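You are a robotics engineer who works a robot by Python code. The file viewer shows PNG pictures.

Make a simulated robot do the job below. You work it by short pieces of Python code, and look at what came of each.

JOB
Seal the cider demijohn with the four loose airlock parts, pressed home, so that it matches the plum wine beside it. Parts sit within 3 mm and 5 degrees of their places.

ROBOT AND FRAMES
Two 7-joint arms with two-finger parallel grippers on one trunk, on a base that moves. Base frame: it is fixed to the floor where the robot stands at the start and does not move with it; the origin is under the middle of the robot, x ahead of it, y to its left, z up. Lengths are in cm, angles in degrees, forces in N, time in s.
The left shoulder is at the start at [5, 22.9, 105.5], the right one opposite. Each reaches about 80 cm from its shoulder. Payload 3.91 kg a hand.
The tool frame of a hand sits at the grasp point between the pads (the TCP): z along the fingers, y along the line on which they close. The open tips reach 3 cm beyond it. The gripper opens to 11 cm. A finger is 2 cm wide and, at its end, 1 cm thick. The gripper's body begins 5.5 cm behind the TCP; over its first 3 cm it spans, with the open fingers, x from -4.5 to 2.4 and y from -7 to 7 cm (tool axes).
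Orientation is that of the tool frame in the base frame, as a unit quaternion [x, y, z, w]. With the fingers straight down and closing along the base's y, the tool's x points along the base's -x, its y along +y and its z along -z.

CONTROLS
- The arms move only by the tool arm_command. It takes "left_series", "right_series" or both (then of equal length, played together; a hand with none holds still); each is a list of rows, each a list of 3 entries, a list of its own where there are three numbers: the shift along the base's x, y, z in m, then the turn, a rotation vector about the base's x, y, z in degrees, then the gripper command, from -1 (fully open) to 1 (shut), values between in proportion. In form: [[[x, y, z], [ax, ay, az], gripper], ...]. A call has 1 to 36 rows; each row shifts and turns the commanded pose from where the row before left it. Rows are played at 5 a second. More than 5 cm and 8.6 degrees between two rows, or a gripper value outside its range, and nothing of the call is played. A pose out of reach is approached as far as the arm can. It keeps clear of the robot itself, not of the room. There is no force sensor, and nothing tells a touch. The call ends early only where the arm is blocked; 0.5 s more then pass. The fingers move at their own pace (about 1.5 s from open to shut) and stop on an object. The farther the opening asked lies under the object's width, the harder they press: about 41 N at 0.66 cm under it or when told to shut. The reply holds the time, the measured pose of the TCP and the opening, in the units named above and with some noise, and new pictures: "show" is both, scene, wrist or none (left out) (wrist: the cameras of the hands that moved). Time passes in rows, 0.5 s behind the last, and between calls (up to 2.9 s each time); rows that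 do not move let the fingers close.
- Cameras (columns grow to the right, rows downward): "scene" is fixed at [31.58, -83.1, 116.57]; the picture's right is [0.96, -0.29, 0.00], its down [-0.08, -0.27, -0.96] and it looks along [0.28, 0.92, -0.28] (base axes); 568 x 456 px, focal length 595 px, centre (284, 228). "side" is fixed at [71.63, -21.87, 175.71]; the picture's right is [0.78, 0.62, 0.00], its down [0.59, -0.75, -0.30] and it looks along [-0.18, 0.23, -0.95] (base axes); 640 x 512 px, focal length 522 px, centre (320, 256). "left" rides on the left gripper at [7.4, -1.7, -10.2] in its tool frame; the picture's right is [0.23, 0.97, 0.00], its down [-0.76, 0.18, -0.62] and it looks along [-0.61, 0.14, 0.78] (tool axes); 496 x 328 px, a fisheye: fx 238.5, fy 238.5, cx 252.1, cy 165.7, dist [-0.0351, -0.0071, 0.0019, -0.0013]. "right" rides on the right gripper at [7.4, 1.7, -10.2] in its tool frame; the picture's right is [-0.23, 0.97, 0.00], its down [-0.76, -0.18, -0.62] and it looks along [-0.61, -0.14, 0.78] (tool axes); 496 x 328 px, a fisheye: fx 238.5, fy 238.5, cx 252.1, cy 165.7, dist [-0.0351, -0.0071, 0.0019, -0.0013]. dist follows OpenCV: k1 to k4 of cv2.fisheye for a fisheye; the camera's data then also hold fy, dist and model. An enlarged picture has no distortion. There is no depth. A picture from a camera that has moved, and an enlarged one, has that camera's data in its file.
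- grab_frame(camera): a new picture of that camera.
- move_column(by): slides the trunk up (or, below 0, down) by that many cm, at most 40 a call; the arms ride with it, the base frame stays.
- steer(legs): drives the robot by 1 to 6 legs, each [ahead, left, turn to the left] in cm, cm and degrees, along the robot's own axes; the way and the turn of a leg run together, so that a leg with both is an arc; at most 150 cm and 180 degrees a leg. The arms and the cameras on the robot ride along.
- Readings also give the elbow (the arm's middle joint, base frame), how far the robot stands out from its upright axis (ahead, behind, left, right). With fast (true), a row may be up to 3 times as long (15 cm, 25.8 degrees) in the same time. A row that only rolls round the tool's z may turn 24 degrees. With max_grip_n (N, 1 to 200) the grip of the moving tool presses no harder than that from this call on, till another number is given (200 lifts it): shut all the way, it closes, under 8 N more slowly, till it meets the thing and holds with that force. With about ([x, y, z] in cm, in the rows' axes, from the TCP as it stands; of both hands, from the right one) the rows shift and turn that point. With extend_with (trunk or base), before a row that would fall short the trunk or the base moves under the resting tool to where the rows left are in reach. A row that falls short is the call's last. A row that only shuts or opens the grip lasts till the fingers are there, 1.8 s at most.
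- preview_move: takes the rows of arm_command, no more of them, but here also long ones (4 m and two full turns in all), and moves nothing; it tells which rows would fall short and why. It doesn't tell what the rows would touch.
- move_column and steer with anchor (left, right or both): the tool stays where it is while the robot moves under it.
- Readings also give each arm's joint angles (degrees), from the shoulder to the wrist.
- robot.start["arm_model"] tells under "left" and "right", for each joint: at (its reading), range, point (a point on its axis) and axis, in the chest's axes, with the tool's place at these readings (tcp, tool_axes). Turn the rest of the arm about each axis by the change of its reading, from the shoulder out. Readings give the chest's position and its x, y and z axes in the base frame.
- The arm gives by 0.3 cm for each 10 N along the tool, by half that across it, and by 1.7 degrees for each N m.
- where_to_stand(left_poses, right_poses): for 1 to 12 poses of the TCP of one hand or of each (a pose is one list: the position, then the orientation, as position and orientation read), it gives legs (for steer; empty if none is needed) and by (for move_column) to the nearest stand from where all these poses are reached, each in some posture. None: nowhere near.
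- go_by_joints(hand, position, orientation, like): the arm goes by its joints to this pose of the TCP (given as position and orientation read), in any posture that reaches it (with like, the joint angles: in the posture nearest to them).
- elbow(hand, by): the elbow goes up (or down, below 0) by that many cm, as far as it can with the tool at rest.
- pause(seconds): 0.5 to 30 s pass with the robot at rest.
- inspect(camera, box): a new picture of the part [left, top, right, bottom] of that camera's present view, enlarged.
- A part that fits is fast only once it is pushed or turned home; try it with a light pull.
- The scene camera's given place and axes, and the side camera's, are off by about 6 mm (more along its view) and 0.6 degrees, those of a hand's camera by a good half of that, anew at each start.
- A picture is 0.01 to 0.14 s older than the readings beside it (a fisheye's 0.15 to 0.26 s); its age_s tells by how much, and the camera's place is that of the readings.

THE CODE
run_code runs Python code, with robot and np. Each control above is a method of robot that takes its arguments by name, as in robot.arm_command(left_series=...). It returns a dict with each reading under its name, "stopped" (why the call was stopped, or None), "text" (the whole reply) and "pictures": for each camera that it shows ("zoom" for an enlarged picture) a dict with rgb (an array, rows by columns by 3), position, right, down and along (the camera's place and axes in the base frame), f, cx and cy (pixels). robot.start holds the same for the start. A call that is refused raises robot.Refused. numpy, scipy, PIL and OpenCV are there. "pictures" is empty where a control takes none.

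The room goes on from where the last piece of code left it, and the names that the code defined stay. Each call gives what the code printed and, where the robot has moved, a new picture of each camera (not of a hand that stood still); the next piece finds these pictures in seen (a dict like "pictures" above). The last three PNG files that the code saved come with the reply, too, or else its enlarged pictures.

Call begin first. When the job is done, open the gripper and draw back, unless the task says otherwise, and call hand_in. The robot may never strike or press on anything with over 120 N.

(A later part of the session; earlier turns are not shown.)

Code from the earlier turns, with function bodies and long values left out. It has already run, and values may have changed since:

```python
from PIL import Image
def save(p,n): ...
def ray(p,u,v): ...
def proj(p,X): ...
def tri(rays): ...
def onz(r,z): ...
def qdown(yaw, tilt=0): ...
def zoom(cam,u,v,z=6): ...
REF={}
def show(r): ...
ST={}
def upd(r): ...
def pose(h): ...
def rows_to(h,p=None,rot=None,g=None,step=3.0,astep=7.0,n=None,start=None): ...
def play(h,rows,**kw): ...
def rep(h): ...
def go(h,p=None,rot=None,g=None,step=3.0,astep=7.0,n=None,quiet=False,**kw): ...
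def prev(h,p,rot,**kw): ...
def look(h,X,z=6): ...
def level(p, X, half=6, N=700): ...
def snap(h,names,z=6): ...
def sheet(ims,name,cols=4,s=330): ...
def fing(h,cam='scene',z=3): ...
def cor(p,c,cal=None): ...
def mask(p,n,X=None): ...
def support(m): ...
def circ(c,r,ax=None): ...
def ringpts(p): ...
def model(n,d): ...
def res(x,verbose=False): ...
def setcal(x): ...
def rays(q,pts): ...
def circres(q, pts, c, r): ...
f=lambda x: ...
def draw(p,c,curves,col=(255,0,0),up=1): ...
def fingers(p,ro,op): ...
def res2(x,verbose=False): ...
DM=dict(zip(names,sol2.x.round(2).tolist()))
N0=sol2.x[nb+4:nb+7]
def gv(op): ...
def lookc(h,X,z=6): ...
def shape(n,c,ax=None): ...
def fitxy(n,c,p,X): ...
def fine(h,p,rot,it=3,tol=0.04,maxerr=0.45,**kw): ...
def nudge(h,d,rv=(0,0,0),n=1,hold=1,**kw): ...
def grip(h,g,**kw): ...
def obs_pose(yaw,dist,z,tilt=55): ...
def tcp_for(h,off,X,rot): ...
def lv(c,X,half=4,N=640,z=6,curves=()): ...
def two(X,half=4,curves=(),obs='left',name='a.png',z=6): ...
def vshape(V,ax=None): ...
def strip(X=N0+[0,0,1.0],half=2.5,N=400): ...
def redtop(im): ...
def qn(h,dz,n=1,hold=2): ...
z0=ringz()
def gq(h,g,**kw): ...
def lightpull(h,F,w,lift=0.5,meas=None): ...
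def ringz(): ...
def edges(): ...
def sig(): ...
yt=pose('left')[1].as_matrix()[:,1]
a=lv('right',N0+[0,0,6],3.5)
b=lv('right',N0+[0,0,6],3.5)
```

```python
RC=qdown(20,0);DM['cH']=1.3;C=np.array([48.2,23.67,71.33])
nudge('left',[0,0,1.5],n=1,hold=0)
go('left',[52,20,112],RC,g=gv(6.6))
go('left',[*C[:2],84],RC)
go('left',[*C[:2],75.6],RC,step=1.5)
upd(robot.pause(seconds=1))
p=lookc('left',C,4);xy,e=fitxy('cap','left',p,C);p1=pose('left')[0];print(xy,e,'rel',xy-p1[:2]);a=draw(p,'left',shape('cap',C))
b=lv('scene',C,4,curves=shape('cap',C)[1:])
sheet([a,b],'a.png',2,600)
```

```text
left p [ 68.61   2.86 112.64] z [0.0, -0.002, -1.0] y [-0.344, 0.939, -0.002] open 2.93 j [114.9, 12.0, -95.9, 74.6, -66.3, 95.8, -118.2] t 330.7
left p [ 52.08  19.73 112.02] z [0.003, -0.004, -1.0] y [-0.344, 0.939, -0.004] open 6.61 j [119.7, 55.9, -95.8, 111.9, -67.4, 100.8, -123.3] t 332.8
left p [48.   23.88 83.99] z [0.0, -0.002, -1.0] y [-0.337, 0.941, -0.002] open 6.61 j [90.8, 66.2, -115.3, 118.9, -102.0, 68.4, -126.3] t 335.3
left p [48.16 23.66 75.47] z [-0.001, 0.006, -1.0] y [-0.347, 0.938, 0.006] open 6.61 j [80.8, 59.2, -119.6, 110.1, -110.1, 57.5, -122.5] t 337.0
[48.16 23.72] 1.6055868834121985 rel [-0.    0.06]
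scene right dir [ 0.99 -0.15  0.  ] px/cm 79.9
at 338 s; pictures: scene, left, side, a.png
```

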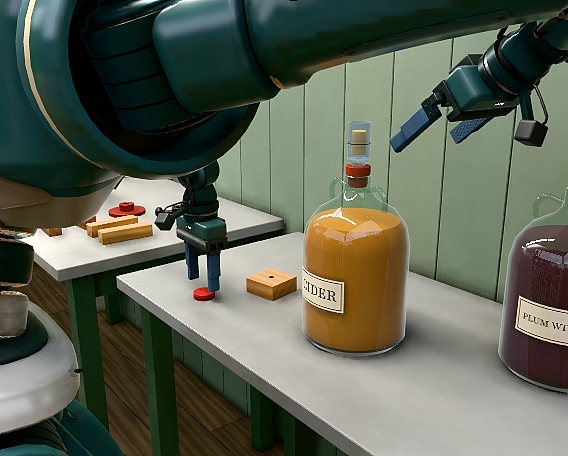

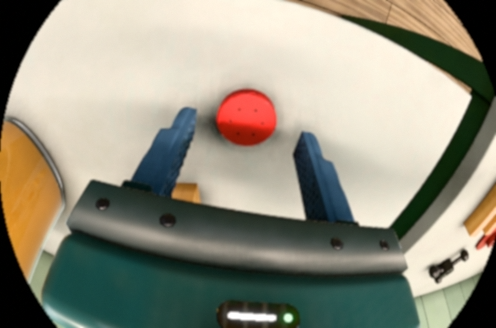

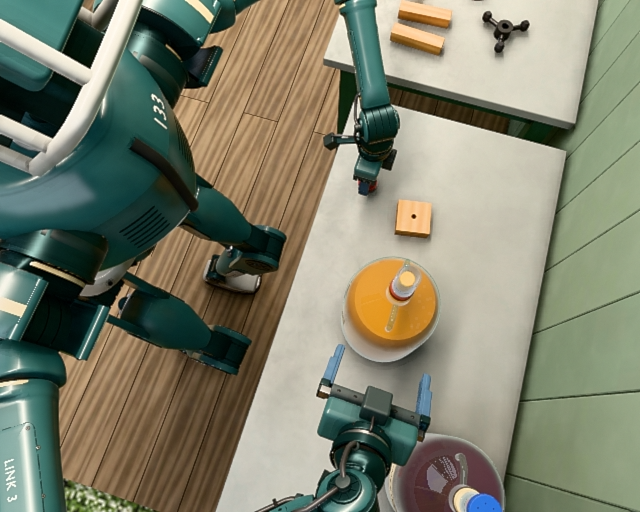

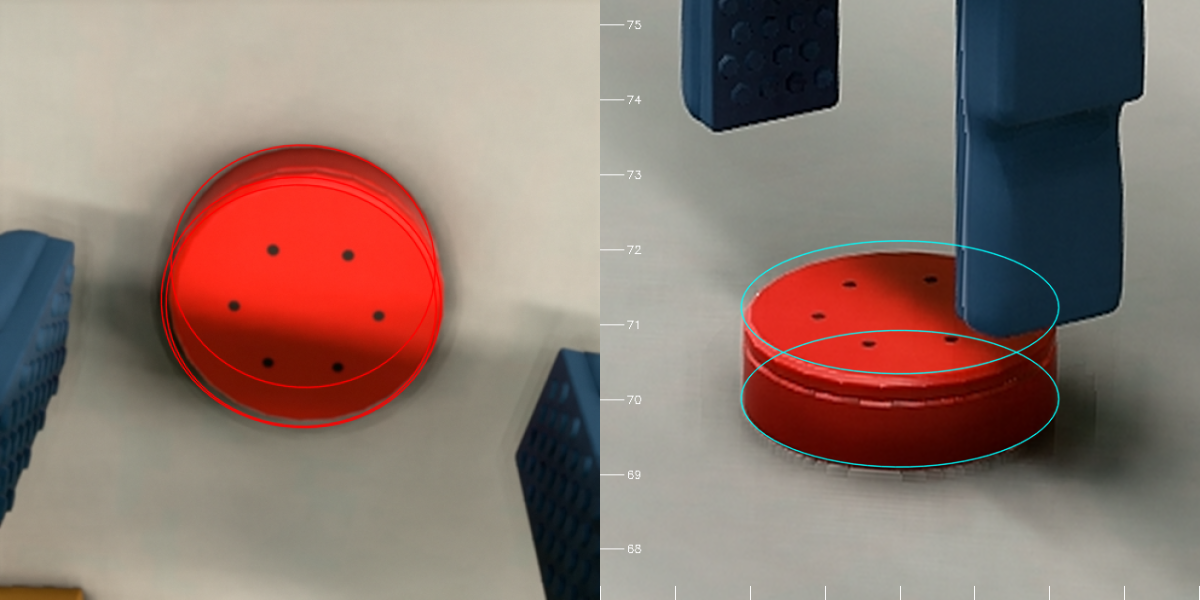

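```python
nudge('left',[0,0.04,-2.2],n=5,hold=3)
grip('left',gv(5.0));grip('left',1,max_grip_n=30);qn('left',0,hold=3);rep('left')
nudge('left',[0,0,3],n=4,hold=2)
a=lookc('left',C+[0,0,3],4)['rgb'];b=lv('scene',C+[0,0,2],4)
sheet([a,b],'a.png',2,600)
```

```text
left p [48.27 23.7  73.43] z [0.001, 0.006, -1.0] y [-0.347, 0.938, 0.006] open 6.61 j [78.0, 57.5, -119.9, 107.3, -111.6, 55.0, -122.1] t 339.6
left p [48.27 23.7  73.44] z [0.001, 0.006, -1.0] y [-0.347, 0.938, 0.006] open 5.13 j [78.0, 57.5, -119.9, 107.3, -111.6, 55.0, -122.1] t 341.7
left p [48.27 23.69 73.43] z [0.001, 0.006, -1.0] y [-0.347, 0.938, 0.006] open 4.05 j [78.0, 57.5, -119.9, 107.3, -111.6, 55.0, -122.1] t 342.9
left p [48.27 23.69 73.43] z [0.001, 0.006, -1.0] y [-0.347, 0.938, 0.006] open 4.05 j [78.0, 57.5, -119.9, 107.3, -111.6, 55.0, -122.1] t 343.8
left p [48.21 23.64 76.53] z [0.001, 0.006, -1.0] y [-0.347, 0.938, 0.006] open 4.05 j [81.5, 60.1, -118.5, 111.3, -109.5, 59.0, -122.8] t 345.1
scene right dir [ 0.99 -0.15  0.  ] px/cm 79.9
at 345 s; pictures: scene, left, side, a.png
```

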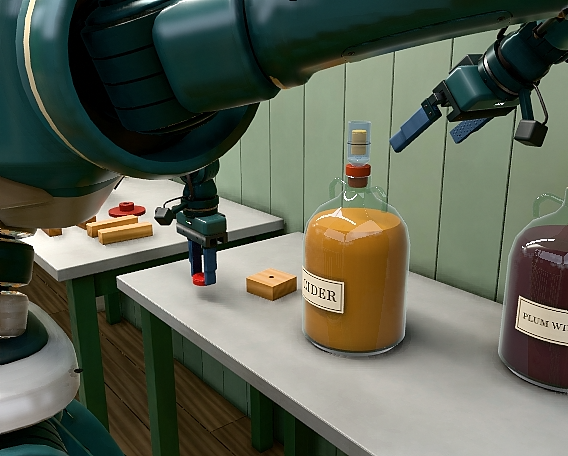

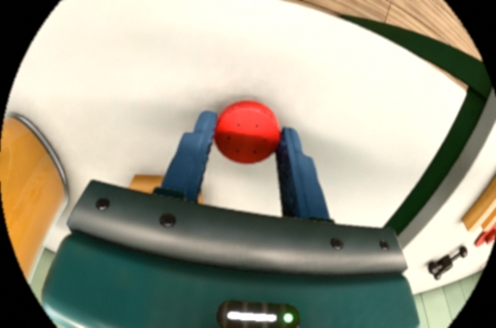

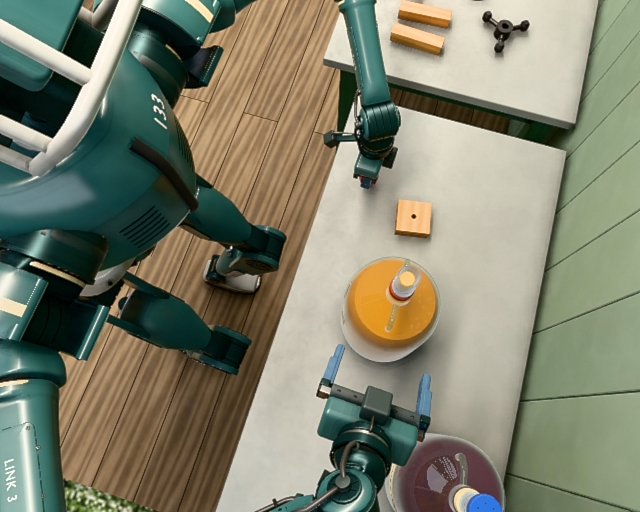

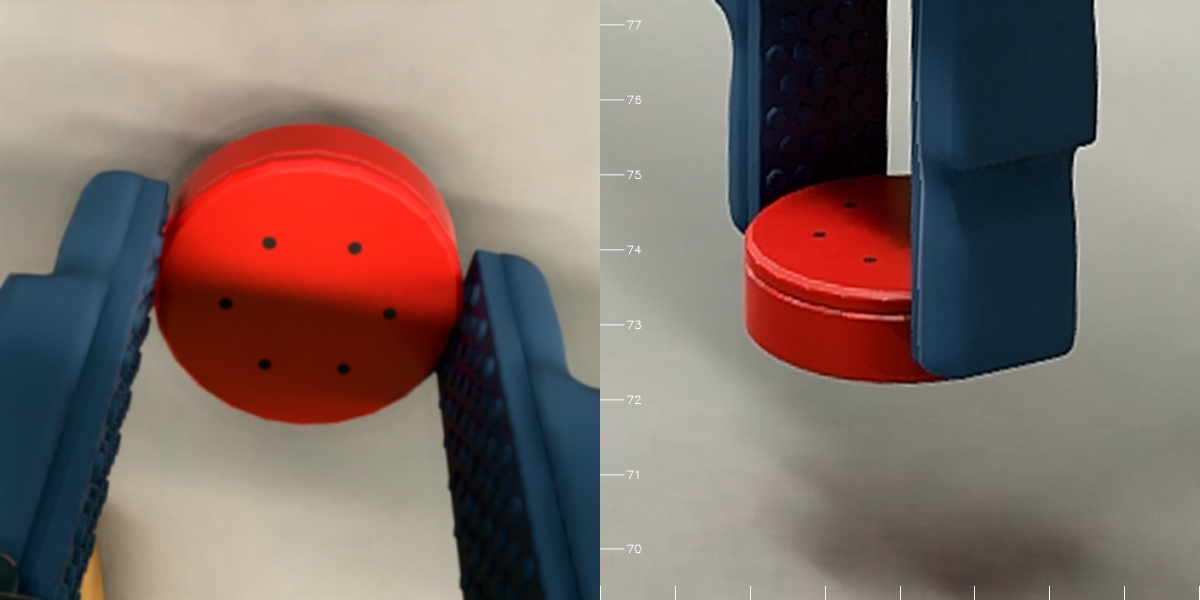

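```python
go('left',[52,20,111],RC)
go('left',[N0[0],N0[1],111],RC,step=2.5)
go('left',[N0[0],N0[1],108.9],RC,step=.8)
upd(robot.pause(seconds=.6));rep('left')
two(N0+[0,0,8],3,obs='right')
```

```text
left p [ 51.96  19.94 110.94] z [-0.002, -0.002, -1.0] y [-0.347, 0.938, -0.002] open 4.05 j [118.1, 56.5, -95.9, 112.7, -68.6, 100.2, -123.4] t 348.0
left p [ 69.53   1.01 110.89] z [0.004, -0.001, -1.0] y [-0.341, 0.94, -0.003] open 4.05 j [113.0, 9.1, -96.4, 72.9, -67.6, 94.0, -117.8] t 350.6
left p [ 69.27   1.06 108.93] z [-0.004, -0.001, -1.0] y [-0.341, 0.94, 0.001] open 4.05 j [111.3, 9.8, -97.2, 75.3, -68.6, 92.3, -116.6] t 351.5
left p [ 69.28   1.07 108.95] z [-0.004, -0.001, -1.0] y [-0.341, 0.94, 0.001] open 4.05 j [111.4, 9.8, -97.2, 75.2, -68.6, 92.3, -116.6] t 352.1
scene right dir [ 0.91 -0.41  0.  ] px/cm 106.5
right right dir [ 0.96  0.28 -0.  ] px/cm 106.5
at 352 s; pictures: scene, left, side, a.png
```

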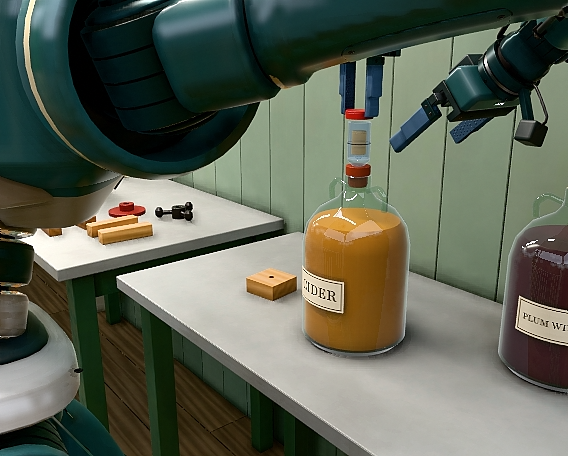

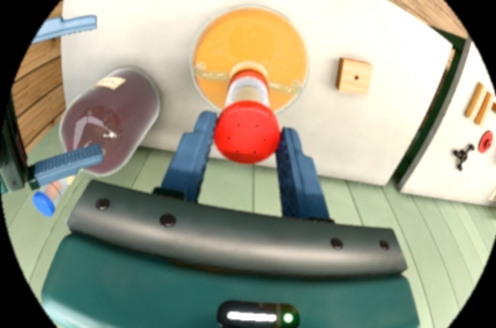

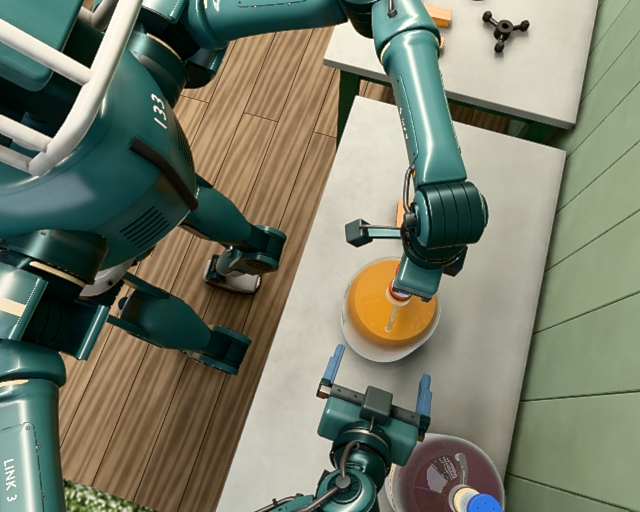

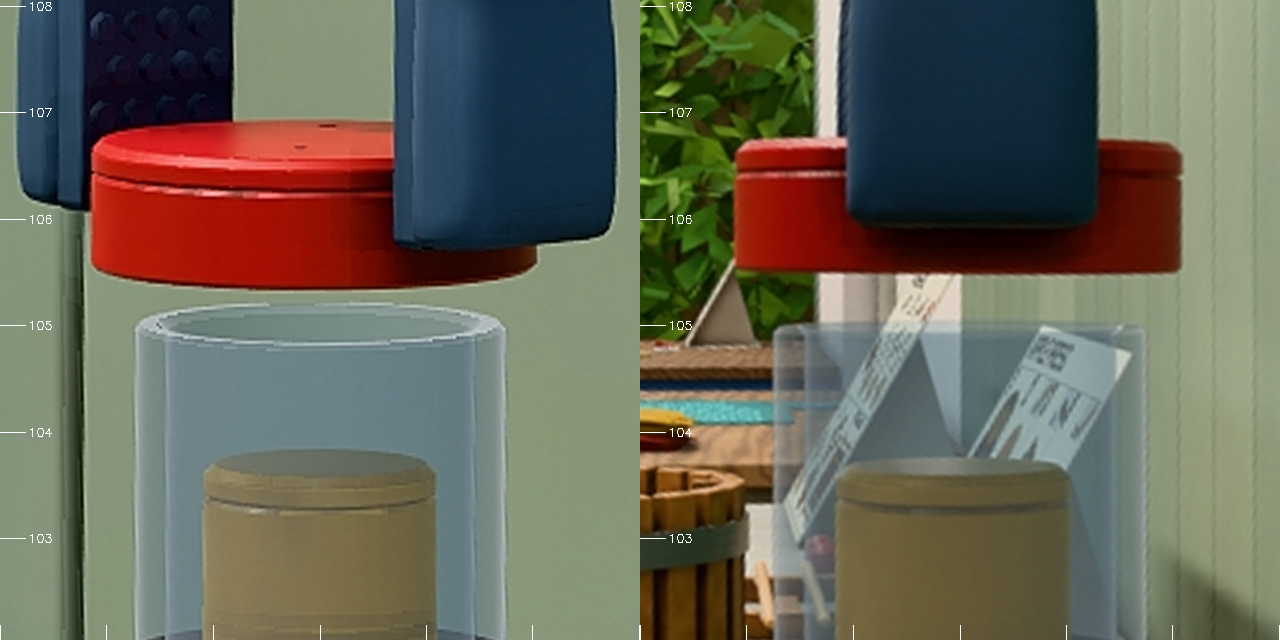

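```python
nudge('left',[0.024,-0.083,-0.38],n=2,hold=3)
two(N0+[0,0,8],3,obs='right')
```

```text
left p [ 69.24   0.94 108.51] z [-0.004, -0.001, -1.0] y [-0.341, 0.94, 0.001] open 4.05 j [111.0, 9.8, -97.4, 75.6, -68.9, 91.9, -116.3] t 353.2
scene right dir [ 0.91 -0.41  0.  ] px/cm 106.5
right right dir [ 0.96  0.28 -0.  ] px/cm 106.5
at 353 s; pictures: scene, left, side, a.png
```

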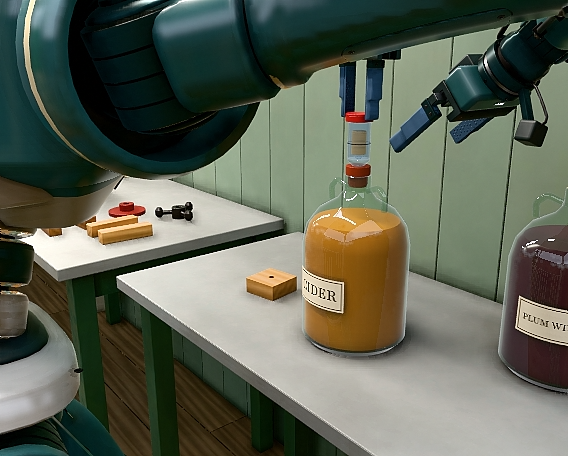

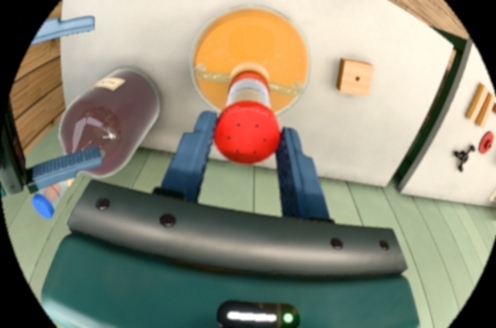

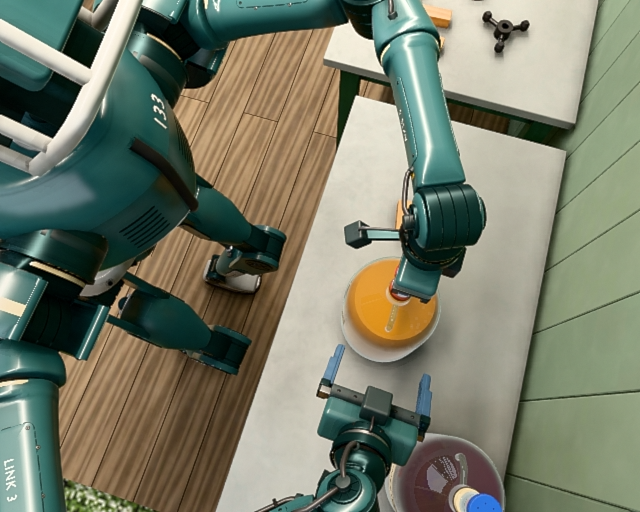

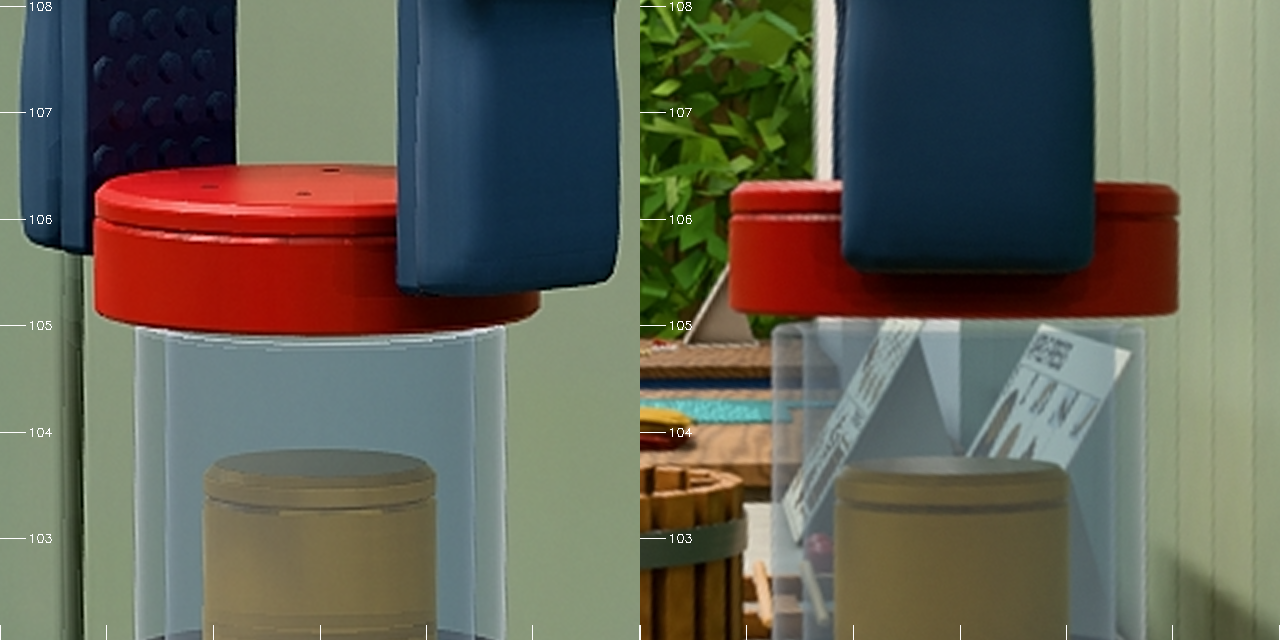

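```python
nudge('left',[0.037,0.01,-0.05],n=1,hold=1)
nudge('left',[0,0,-0.75],n=6,hold=3)
two(N0+[0,0,8],3,obs='right')
print('bung centre',edges(),(ringz()-z0).round(3).tolist())
```

```text
left p [ 69.31   0.87 108.53] z [-0.006, -0.001, -1.0] y [-0.341, 0.94, 0.001] open 4.05 j [111.0, 9.6, -97.4, 75.3, -68.9, 92.0, -116.5] t 353.7
left p [ 69.24   0.86 107.83] z [-0.004, -0.001, -1.0] y [-0.341, 0.94, 0.001] open 4.05 j [110.4, 9.7, -97.6, 75.9, -69.4, 91.3, -116.2] t 355.6
scene right dir [ 0.91 -0.41  0.  ] px/cm 106.5
right right dir [ 0.96  0.28 -0.  ] px/cm 106.5
bung centre -0.004 [0.007, 0.015]
at 356 s; pictures: scene, left, side, a.png
```

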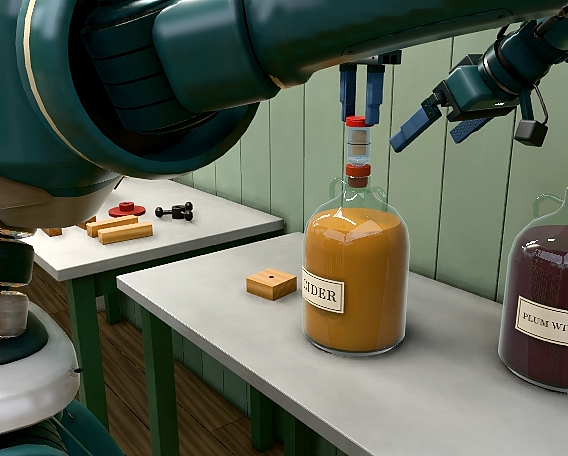

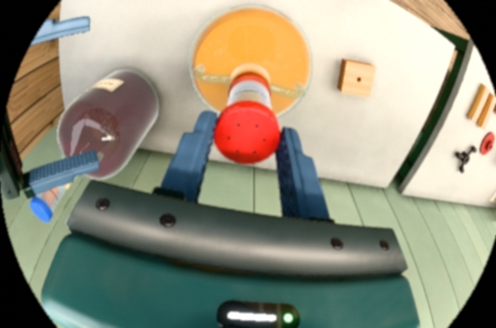

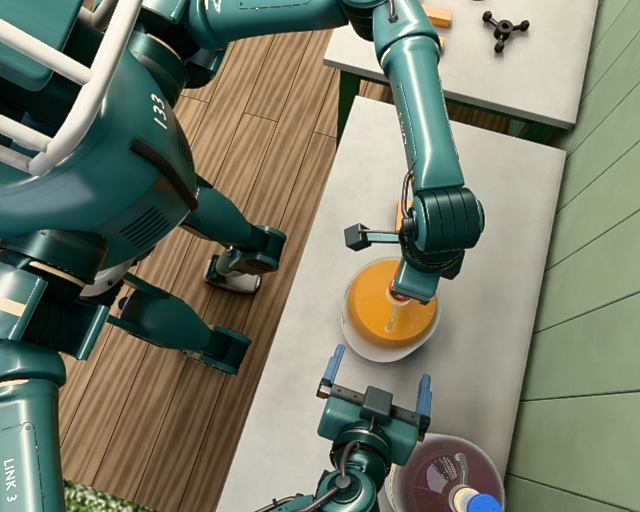

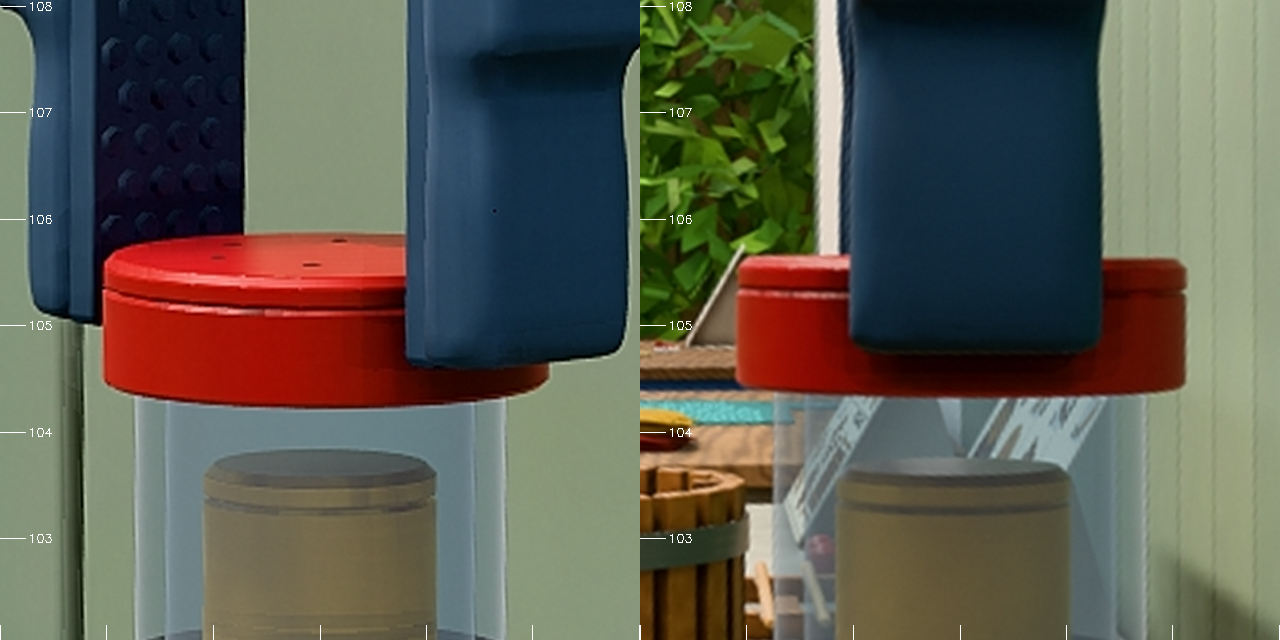

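```python
nudge('left',[-0.04,0.015,-0.25],n=3,hold=2)
grip('left',gv(5.2));qn('left',0,hold=2)
nudge('left',[0,0,2.2],n=4,hold=1)
grip('left',gv(1.0));qn('left',0,hold=3);rep('left')
two(N0+[0,0,8],3,obs='right')
print('bung centre',edges(),(ringz()-z0).round(3).tolist())
def capsig():
    X=N0+[0,0,8.0];im=level(cor(lookc('scene',X),'scene'),X,3,600).astype(float)
    m=((im[...,0]-im[...,1])/(im[...,0]+10));t=.25
    def cross(a):
        k=np.nonzero(a>t)[0];return k[0]-1+(t-a[k[0]-1])/(a[k[0]]-a[k[0]-1]),k[-1]+(a[k[-1]]-t)/(a[k[-1]]-a[k[-1]+1])
    l,r_=cross(m[335:365].mean(0));b=[cross(m[:,u:u+40].mean(1))[1] for u in(130,280,430)]
    return round(((l+r_)/2-299.5)/599*6,3),[round(X[2]+3-x/599*6,3) for x in b]
print(capsig())
```

```text
left p [ 69.36   0.98 107.57] z [-0.004, -0.001, -1.0] y [-0.341, 0.94, 0.001] open 4.05 j [110.2, 9.8, -97.8, 76.1, -69.6, 91.0, -116.1] t 356.7
left p [ 69.36   0.98 107.57] z [-0.004, -0.001, -1.0] y [-0.341, 0.94, 0.001] open 5.24 j [110.2, 9.8, -97.8, 76.1, -69.6, 91.0, -116.1] t 357.7
left p [ 69.31   0.94 109.89] z [-0.004, -0.001, -1.0] y [-0.341, 0.94, 0.001] open 5.24 j [111.8, 9.4, -96.4, 74.3, -68.4, 93.4, -116.8] t 359.5
left p [ 69.31   0.94 109.89] z [-0.004, -0.001, -1.0] y [-0.341, 0.94, 0.001] open 1.0 j [111.8, 9.4, -96.4, 74.3, -68.4, 93.4, -116.8] t 361.9
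left p [ 69.31   0.94 109.89] z [-0.004, -0.001, -1.0] y [-0.341, 0.94, 0.001] open 1.0 j [111.8, 9.4, -96.4, 74.3, -68.4, 93.4, -116.8] t 362.8
scene right dir [ 0.91 -0.41  0.  ] px/cm 106.5
right right dir [ 0.96  0.28 -0.  ] px/cm 106.5
bung centre -0.004 [0.008, 0.014]
(np.float64(0.046), [np.float64(103.94), np.float64(103.843), np.float64(103.928)])
at 363 s; pictures: scene, left, side, a.png
```

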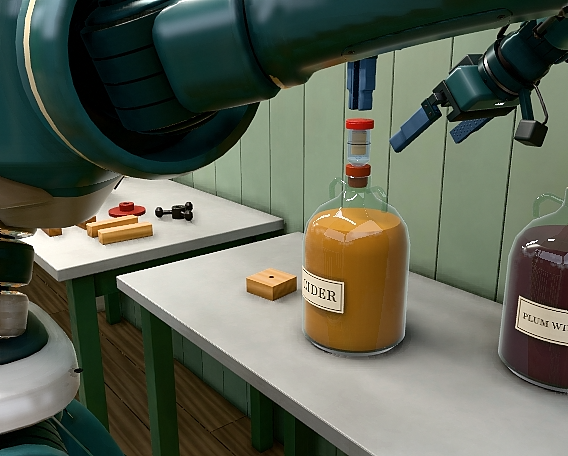

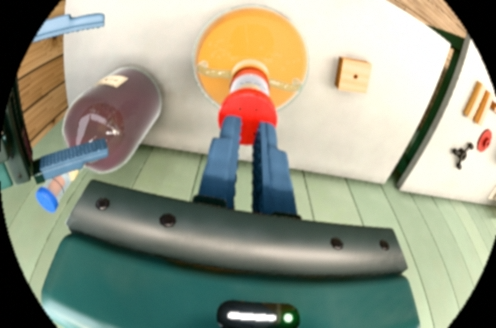

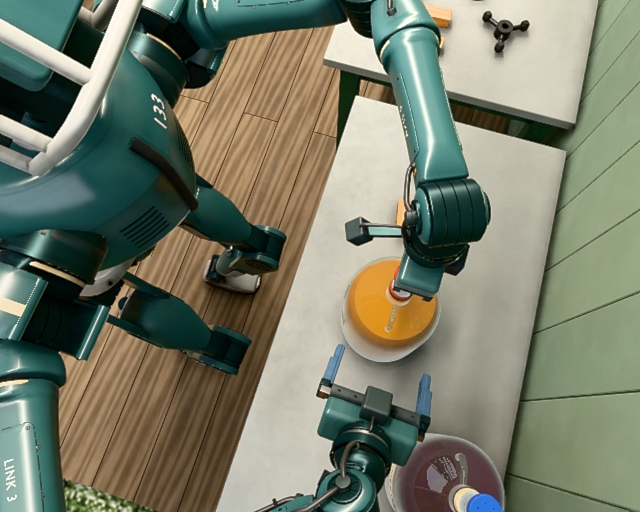

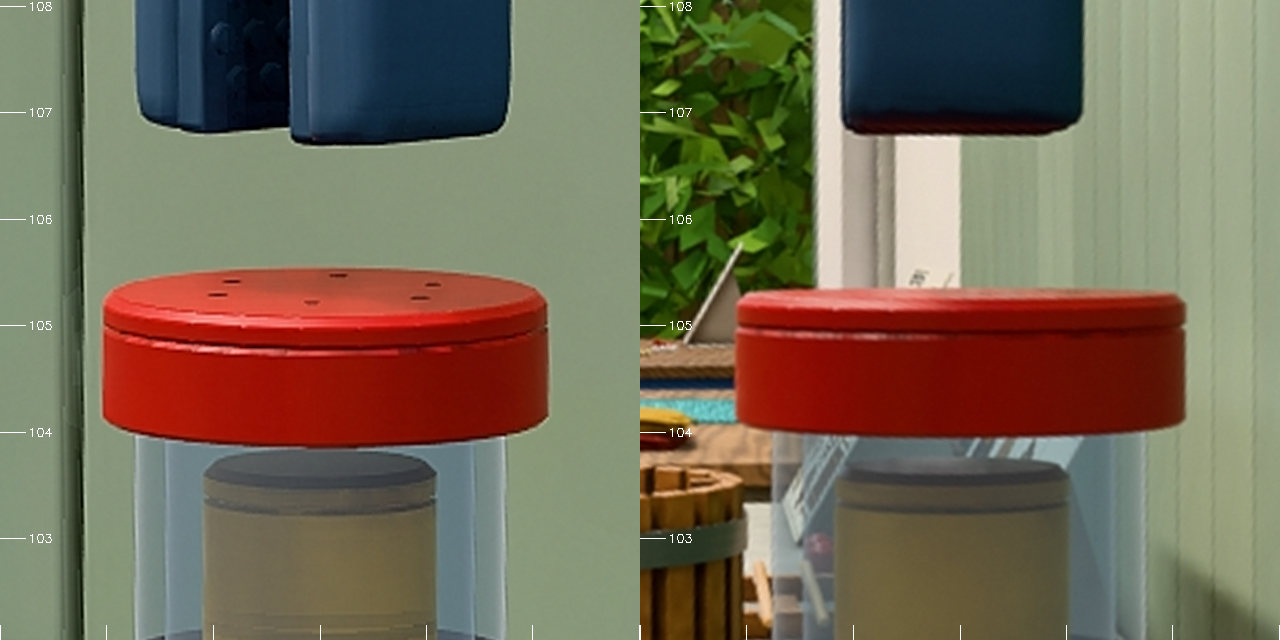

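```python
def allsig(t): print(t,'cap',np.hstack(capsig()).tolist(),'bung centre',edges(),(ringz()-z0).round(3).tolist())
qn('left',-1.25,n=5,hold=1);allsig('near')
qn('left',-0.63,n=5,hold=4);rep('left');allsig('13 N')
qn('left',-0.3,n=3,hold=4);rep('left');allsig('23 N')
a=lv('scene',N0+[0,0,5],5.5)
qn('left',0.9,n=6,hold=1);qn('left',2.5,n=4,hold=2);rep('left');allsig('clear')
b=lv('scene',N0+[0,0,5],5.5)
Image.fromarray(np.hstack([a,b])).save('a.png')
```

```text
near cap [0.046, 103.94, 103.843, 103.928] bung centre -0.004 [0.008, 0.015]
left p [ 69.13   0.87 108.26] z [0.0, 0.0, -1.0] y [-0.339, 0.941, 0.0] open 1.0 j [110.5, 9.9, -97.0, 75.9, -69.6, 91.8, -116.1] t 366.0
13 N cap [0.054, 103.933, 103.835, 103.918] bung centre -0.004 [0.005, 0.015]
left p [ 69.12   0.88 108.26] z [0.002, -0.002, -1.0] y [-0.339, 0.941, -0.002] open 1.0 j [110.4, 10.0, -97.0, 75.9, -69.7, 91.7, -116.0] t 367.5
23 N cap [0.039, 103.932, 103.835, 103.919] bung centre -0.003 [0.002, 0.015]
scene right dir [ 0.91 -0.41  0.  ] px/cm 58.1
left p [ 69.31   0.9  110.98] z [-0.004, -0.001, -1.0] y [-0.337, 0.941, 0.001] open 1.0 j [113.1, 9.1, -96.5, 73.4, -67.3, 94.1, -117.4] t 370.4
clear cap [-0.006, 103.948, 103.868, 103.947] bung centre -0.004 [0.008, 0.015]
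scene right dir [ 0.91 -0.41  0.  ] px/cm 58.1
at 370 s; pictures: scene, left, side, a.png
```

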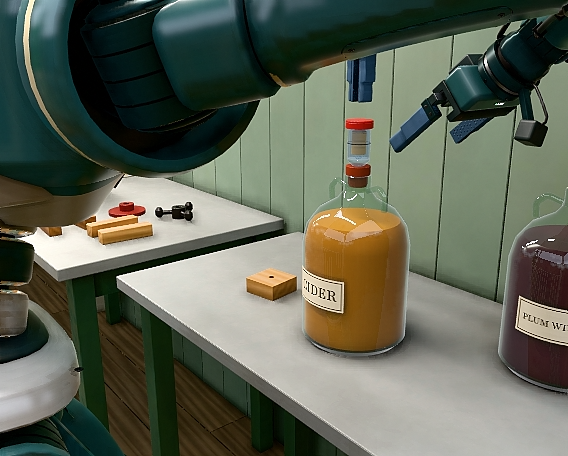

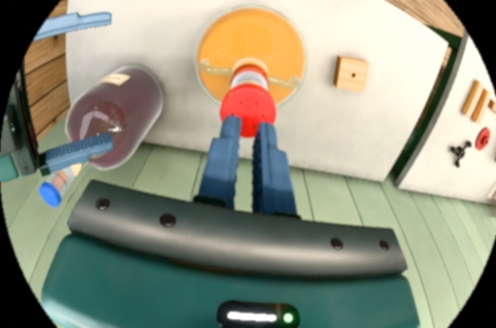

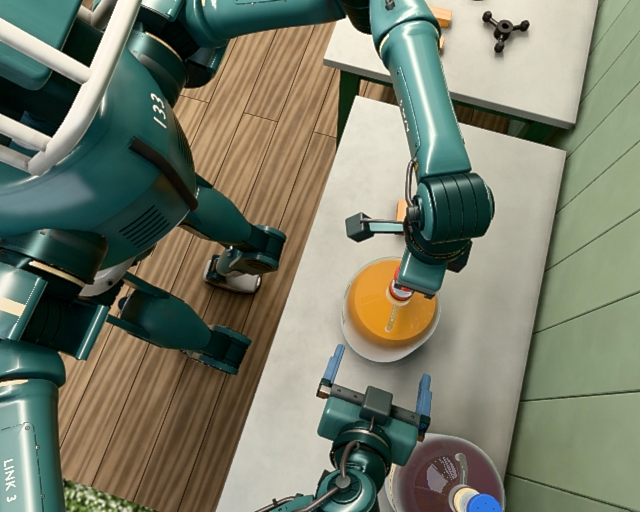

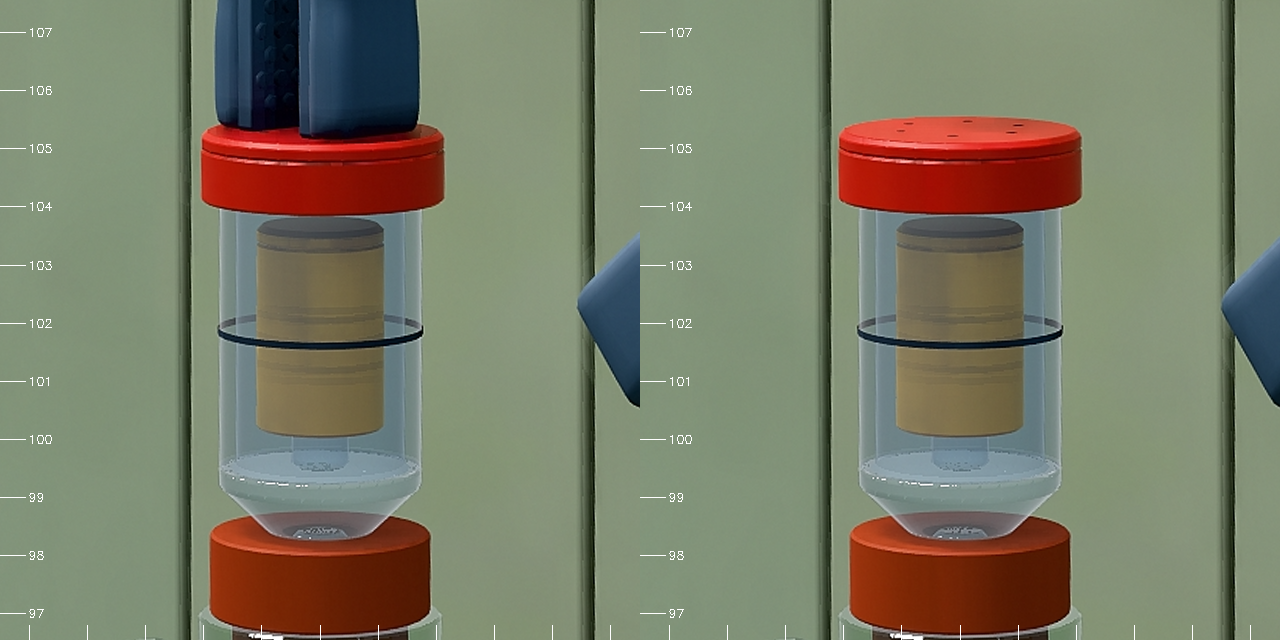

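```python
nudge('left',[0,0,4],n=2,hold=0)
go('left',[50,20,114],RC,g=-1,max_grip_n=200)
upd(robot.pause(seconds=.6))
mine=level(cor(lookc('right',N0+[0,0,4],3.5),'right'),N0+[0,0,4],6,600)
q=cor(REF['plum2'],'right');o=q['position'];g0=onz(ray(q,*proj(REF['plum2'],np.array([93.5,-17.9,102])+0.13*np.array([0.24,-0.97,0]))),0)
d=np.array([93.53,-18.03,0])-o;d[2]=0;D=np.linalg.norm(d);Pc=o+d/D*(D*3.5/3.32);Pc[2]=N0[2]+4;print(Pc)
Image.fromarray(np.hstack([mine,level(q,Pc,6,600)])).save('a.png')
go('right',[72,-20,113],None,step=2)
go('right',[62,-30,114],qdown(110,10))
upd(robot.pause(seconds=3));allsig('end')
print(ST['left_opening'],ST['right_opening'])
save(lookc('side',N0+[0,0,5],4),'b.png')
```

```text
left p [ 69.08   0.79 114.92] z [-0.002, -0.0, -1.0] y [-0.337, 0.941, 0.0] open 1.0 j [116.0, 7.7, -94.3, 68.8, -65.4, 98.7, -119.1] t 371.2
left p [ 50.13  20.11 114.17] z [-0.0, 0.002, -1.0] y [-0.344, 0.939, 0.002] open 10.99 j [122.7, 57.8, -94.3, 112.9, -64.5, 104.6, -123.1] t 373.6
[ 94.73 -17.74 101.05]
right p [ 71.98 -19.91 113.21] z [-0.256, 0.722, -0.643] y [-0.942, -0.335, -0.001] open 11.02 j [122.9, 66.1, -112.3, 102.6, -33.4, 66.9, 118.9] t 375.7
right p [ 62.22 -30.05 113.91] z [-0.053, 0.164, -0.985] y [-0.94, -0.342, -0.006] open 11.02 j [145.3, 72.1, -113.3, 125.0, -54.0, 96.8, 145.5] t 377.4
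end cap [-0.006, 103.948, 103.867, 103.948] bung centre -0.003 [0.008, 0.014]
10.99 11.02
at 380 s; pictures: scene, right, left, side, a.png, b.png
```

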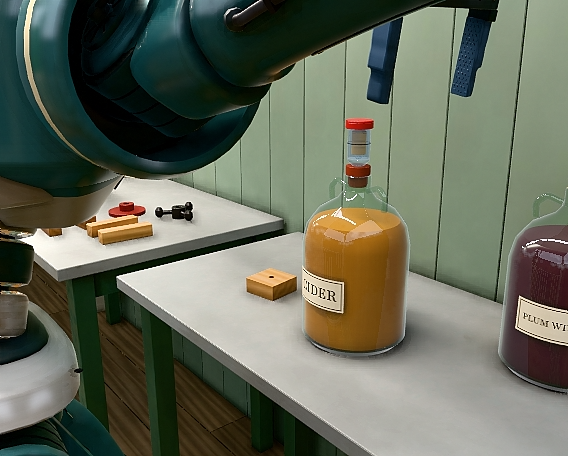

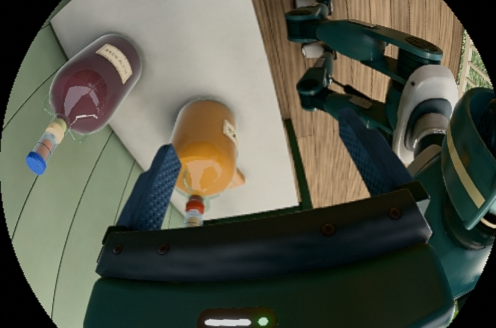

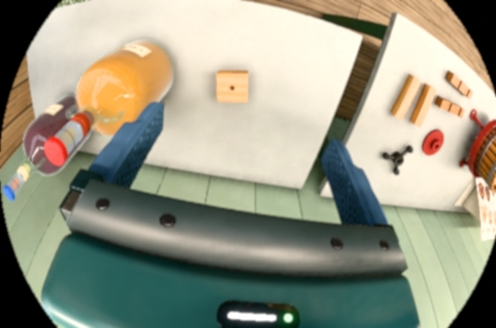

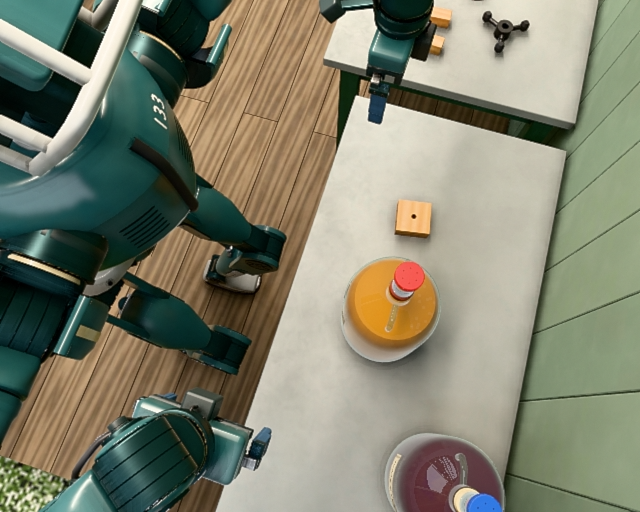

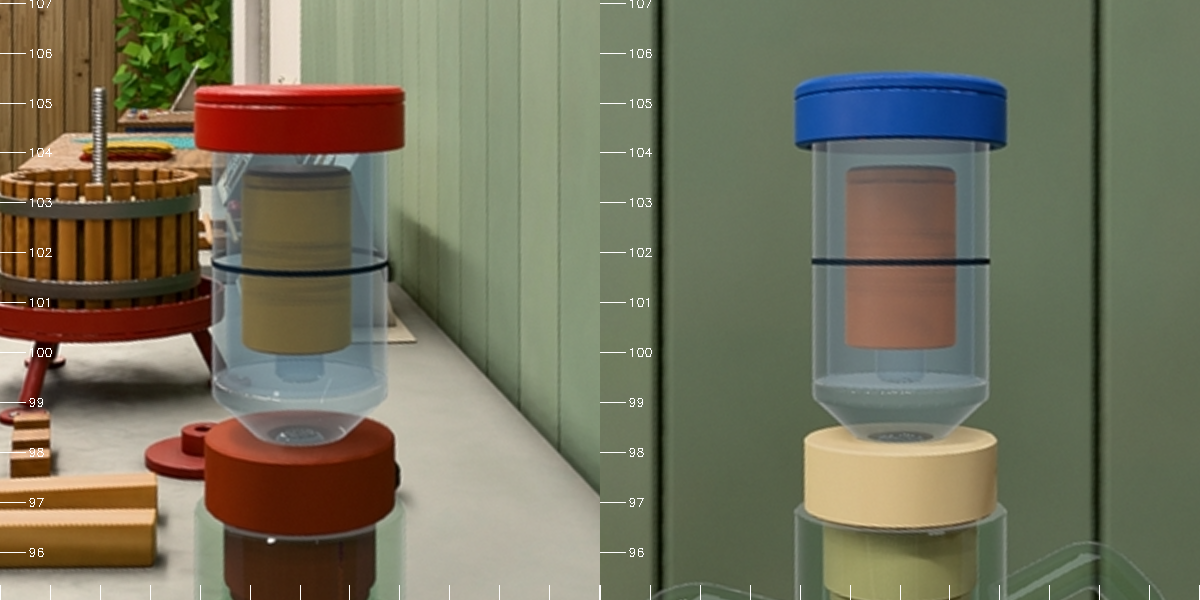

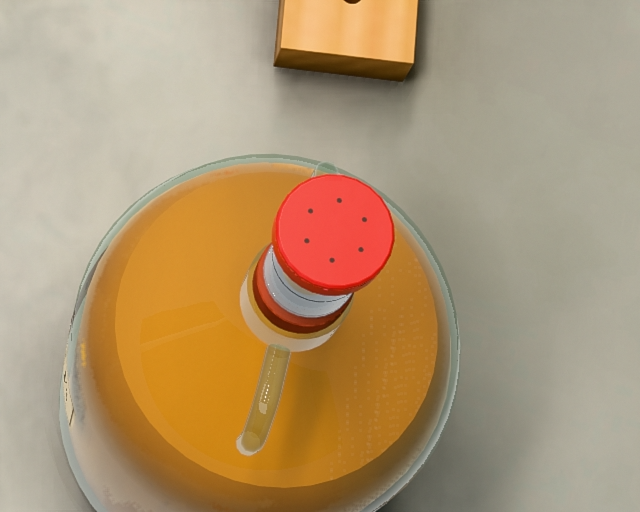

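Request:
hand_in()

```text
Handed in.
```

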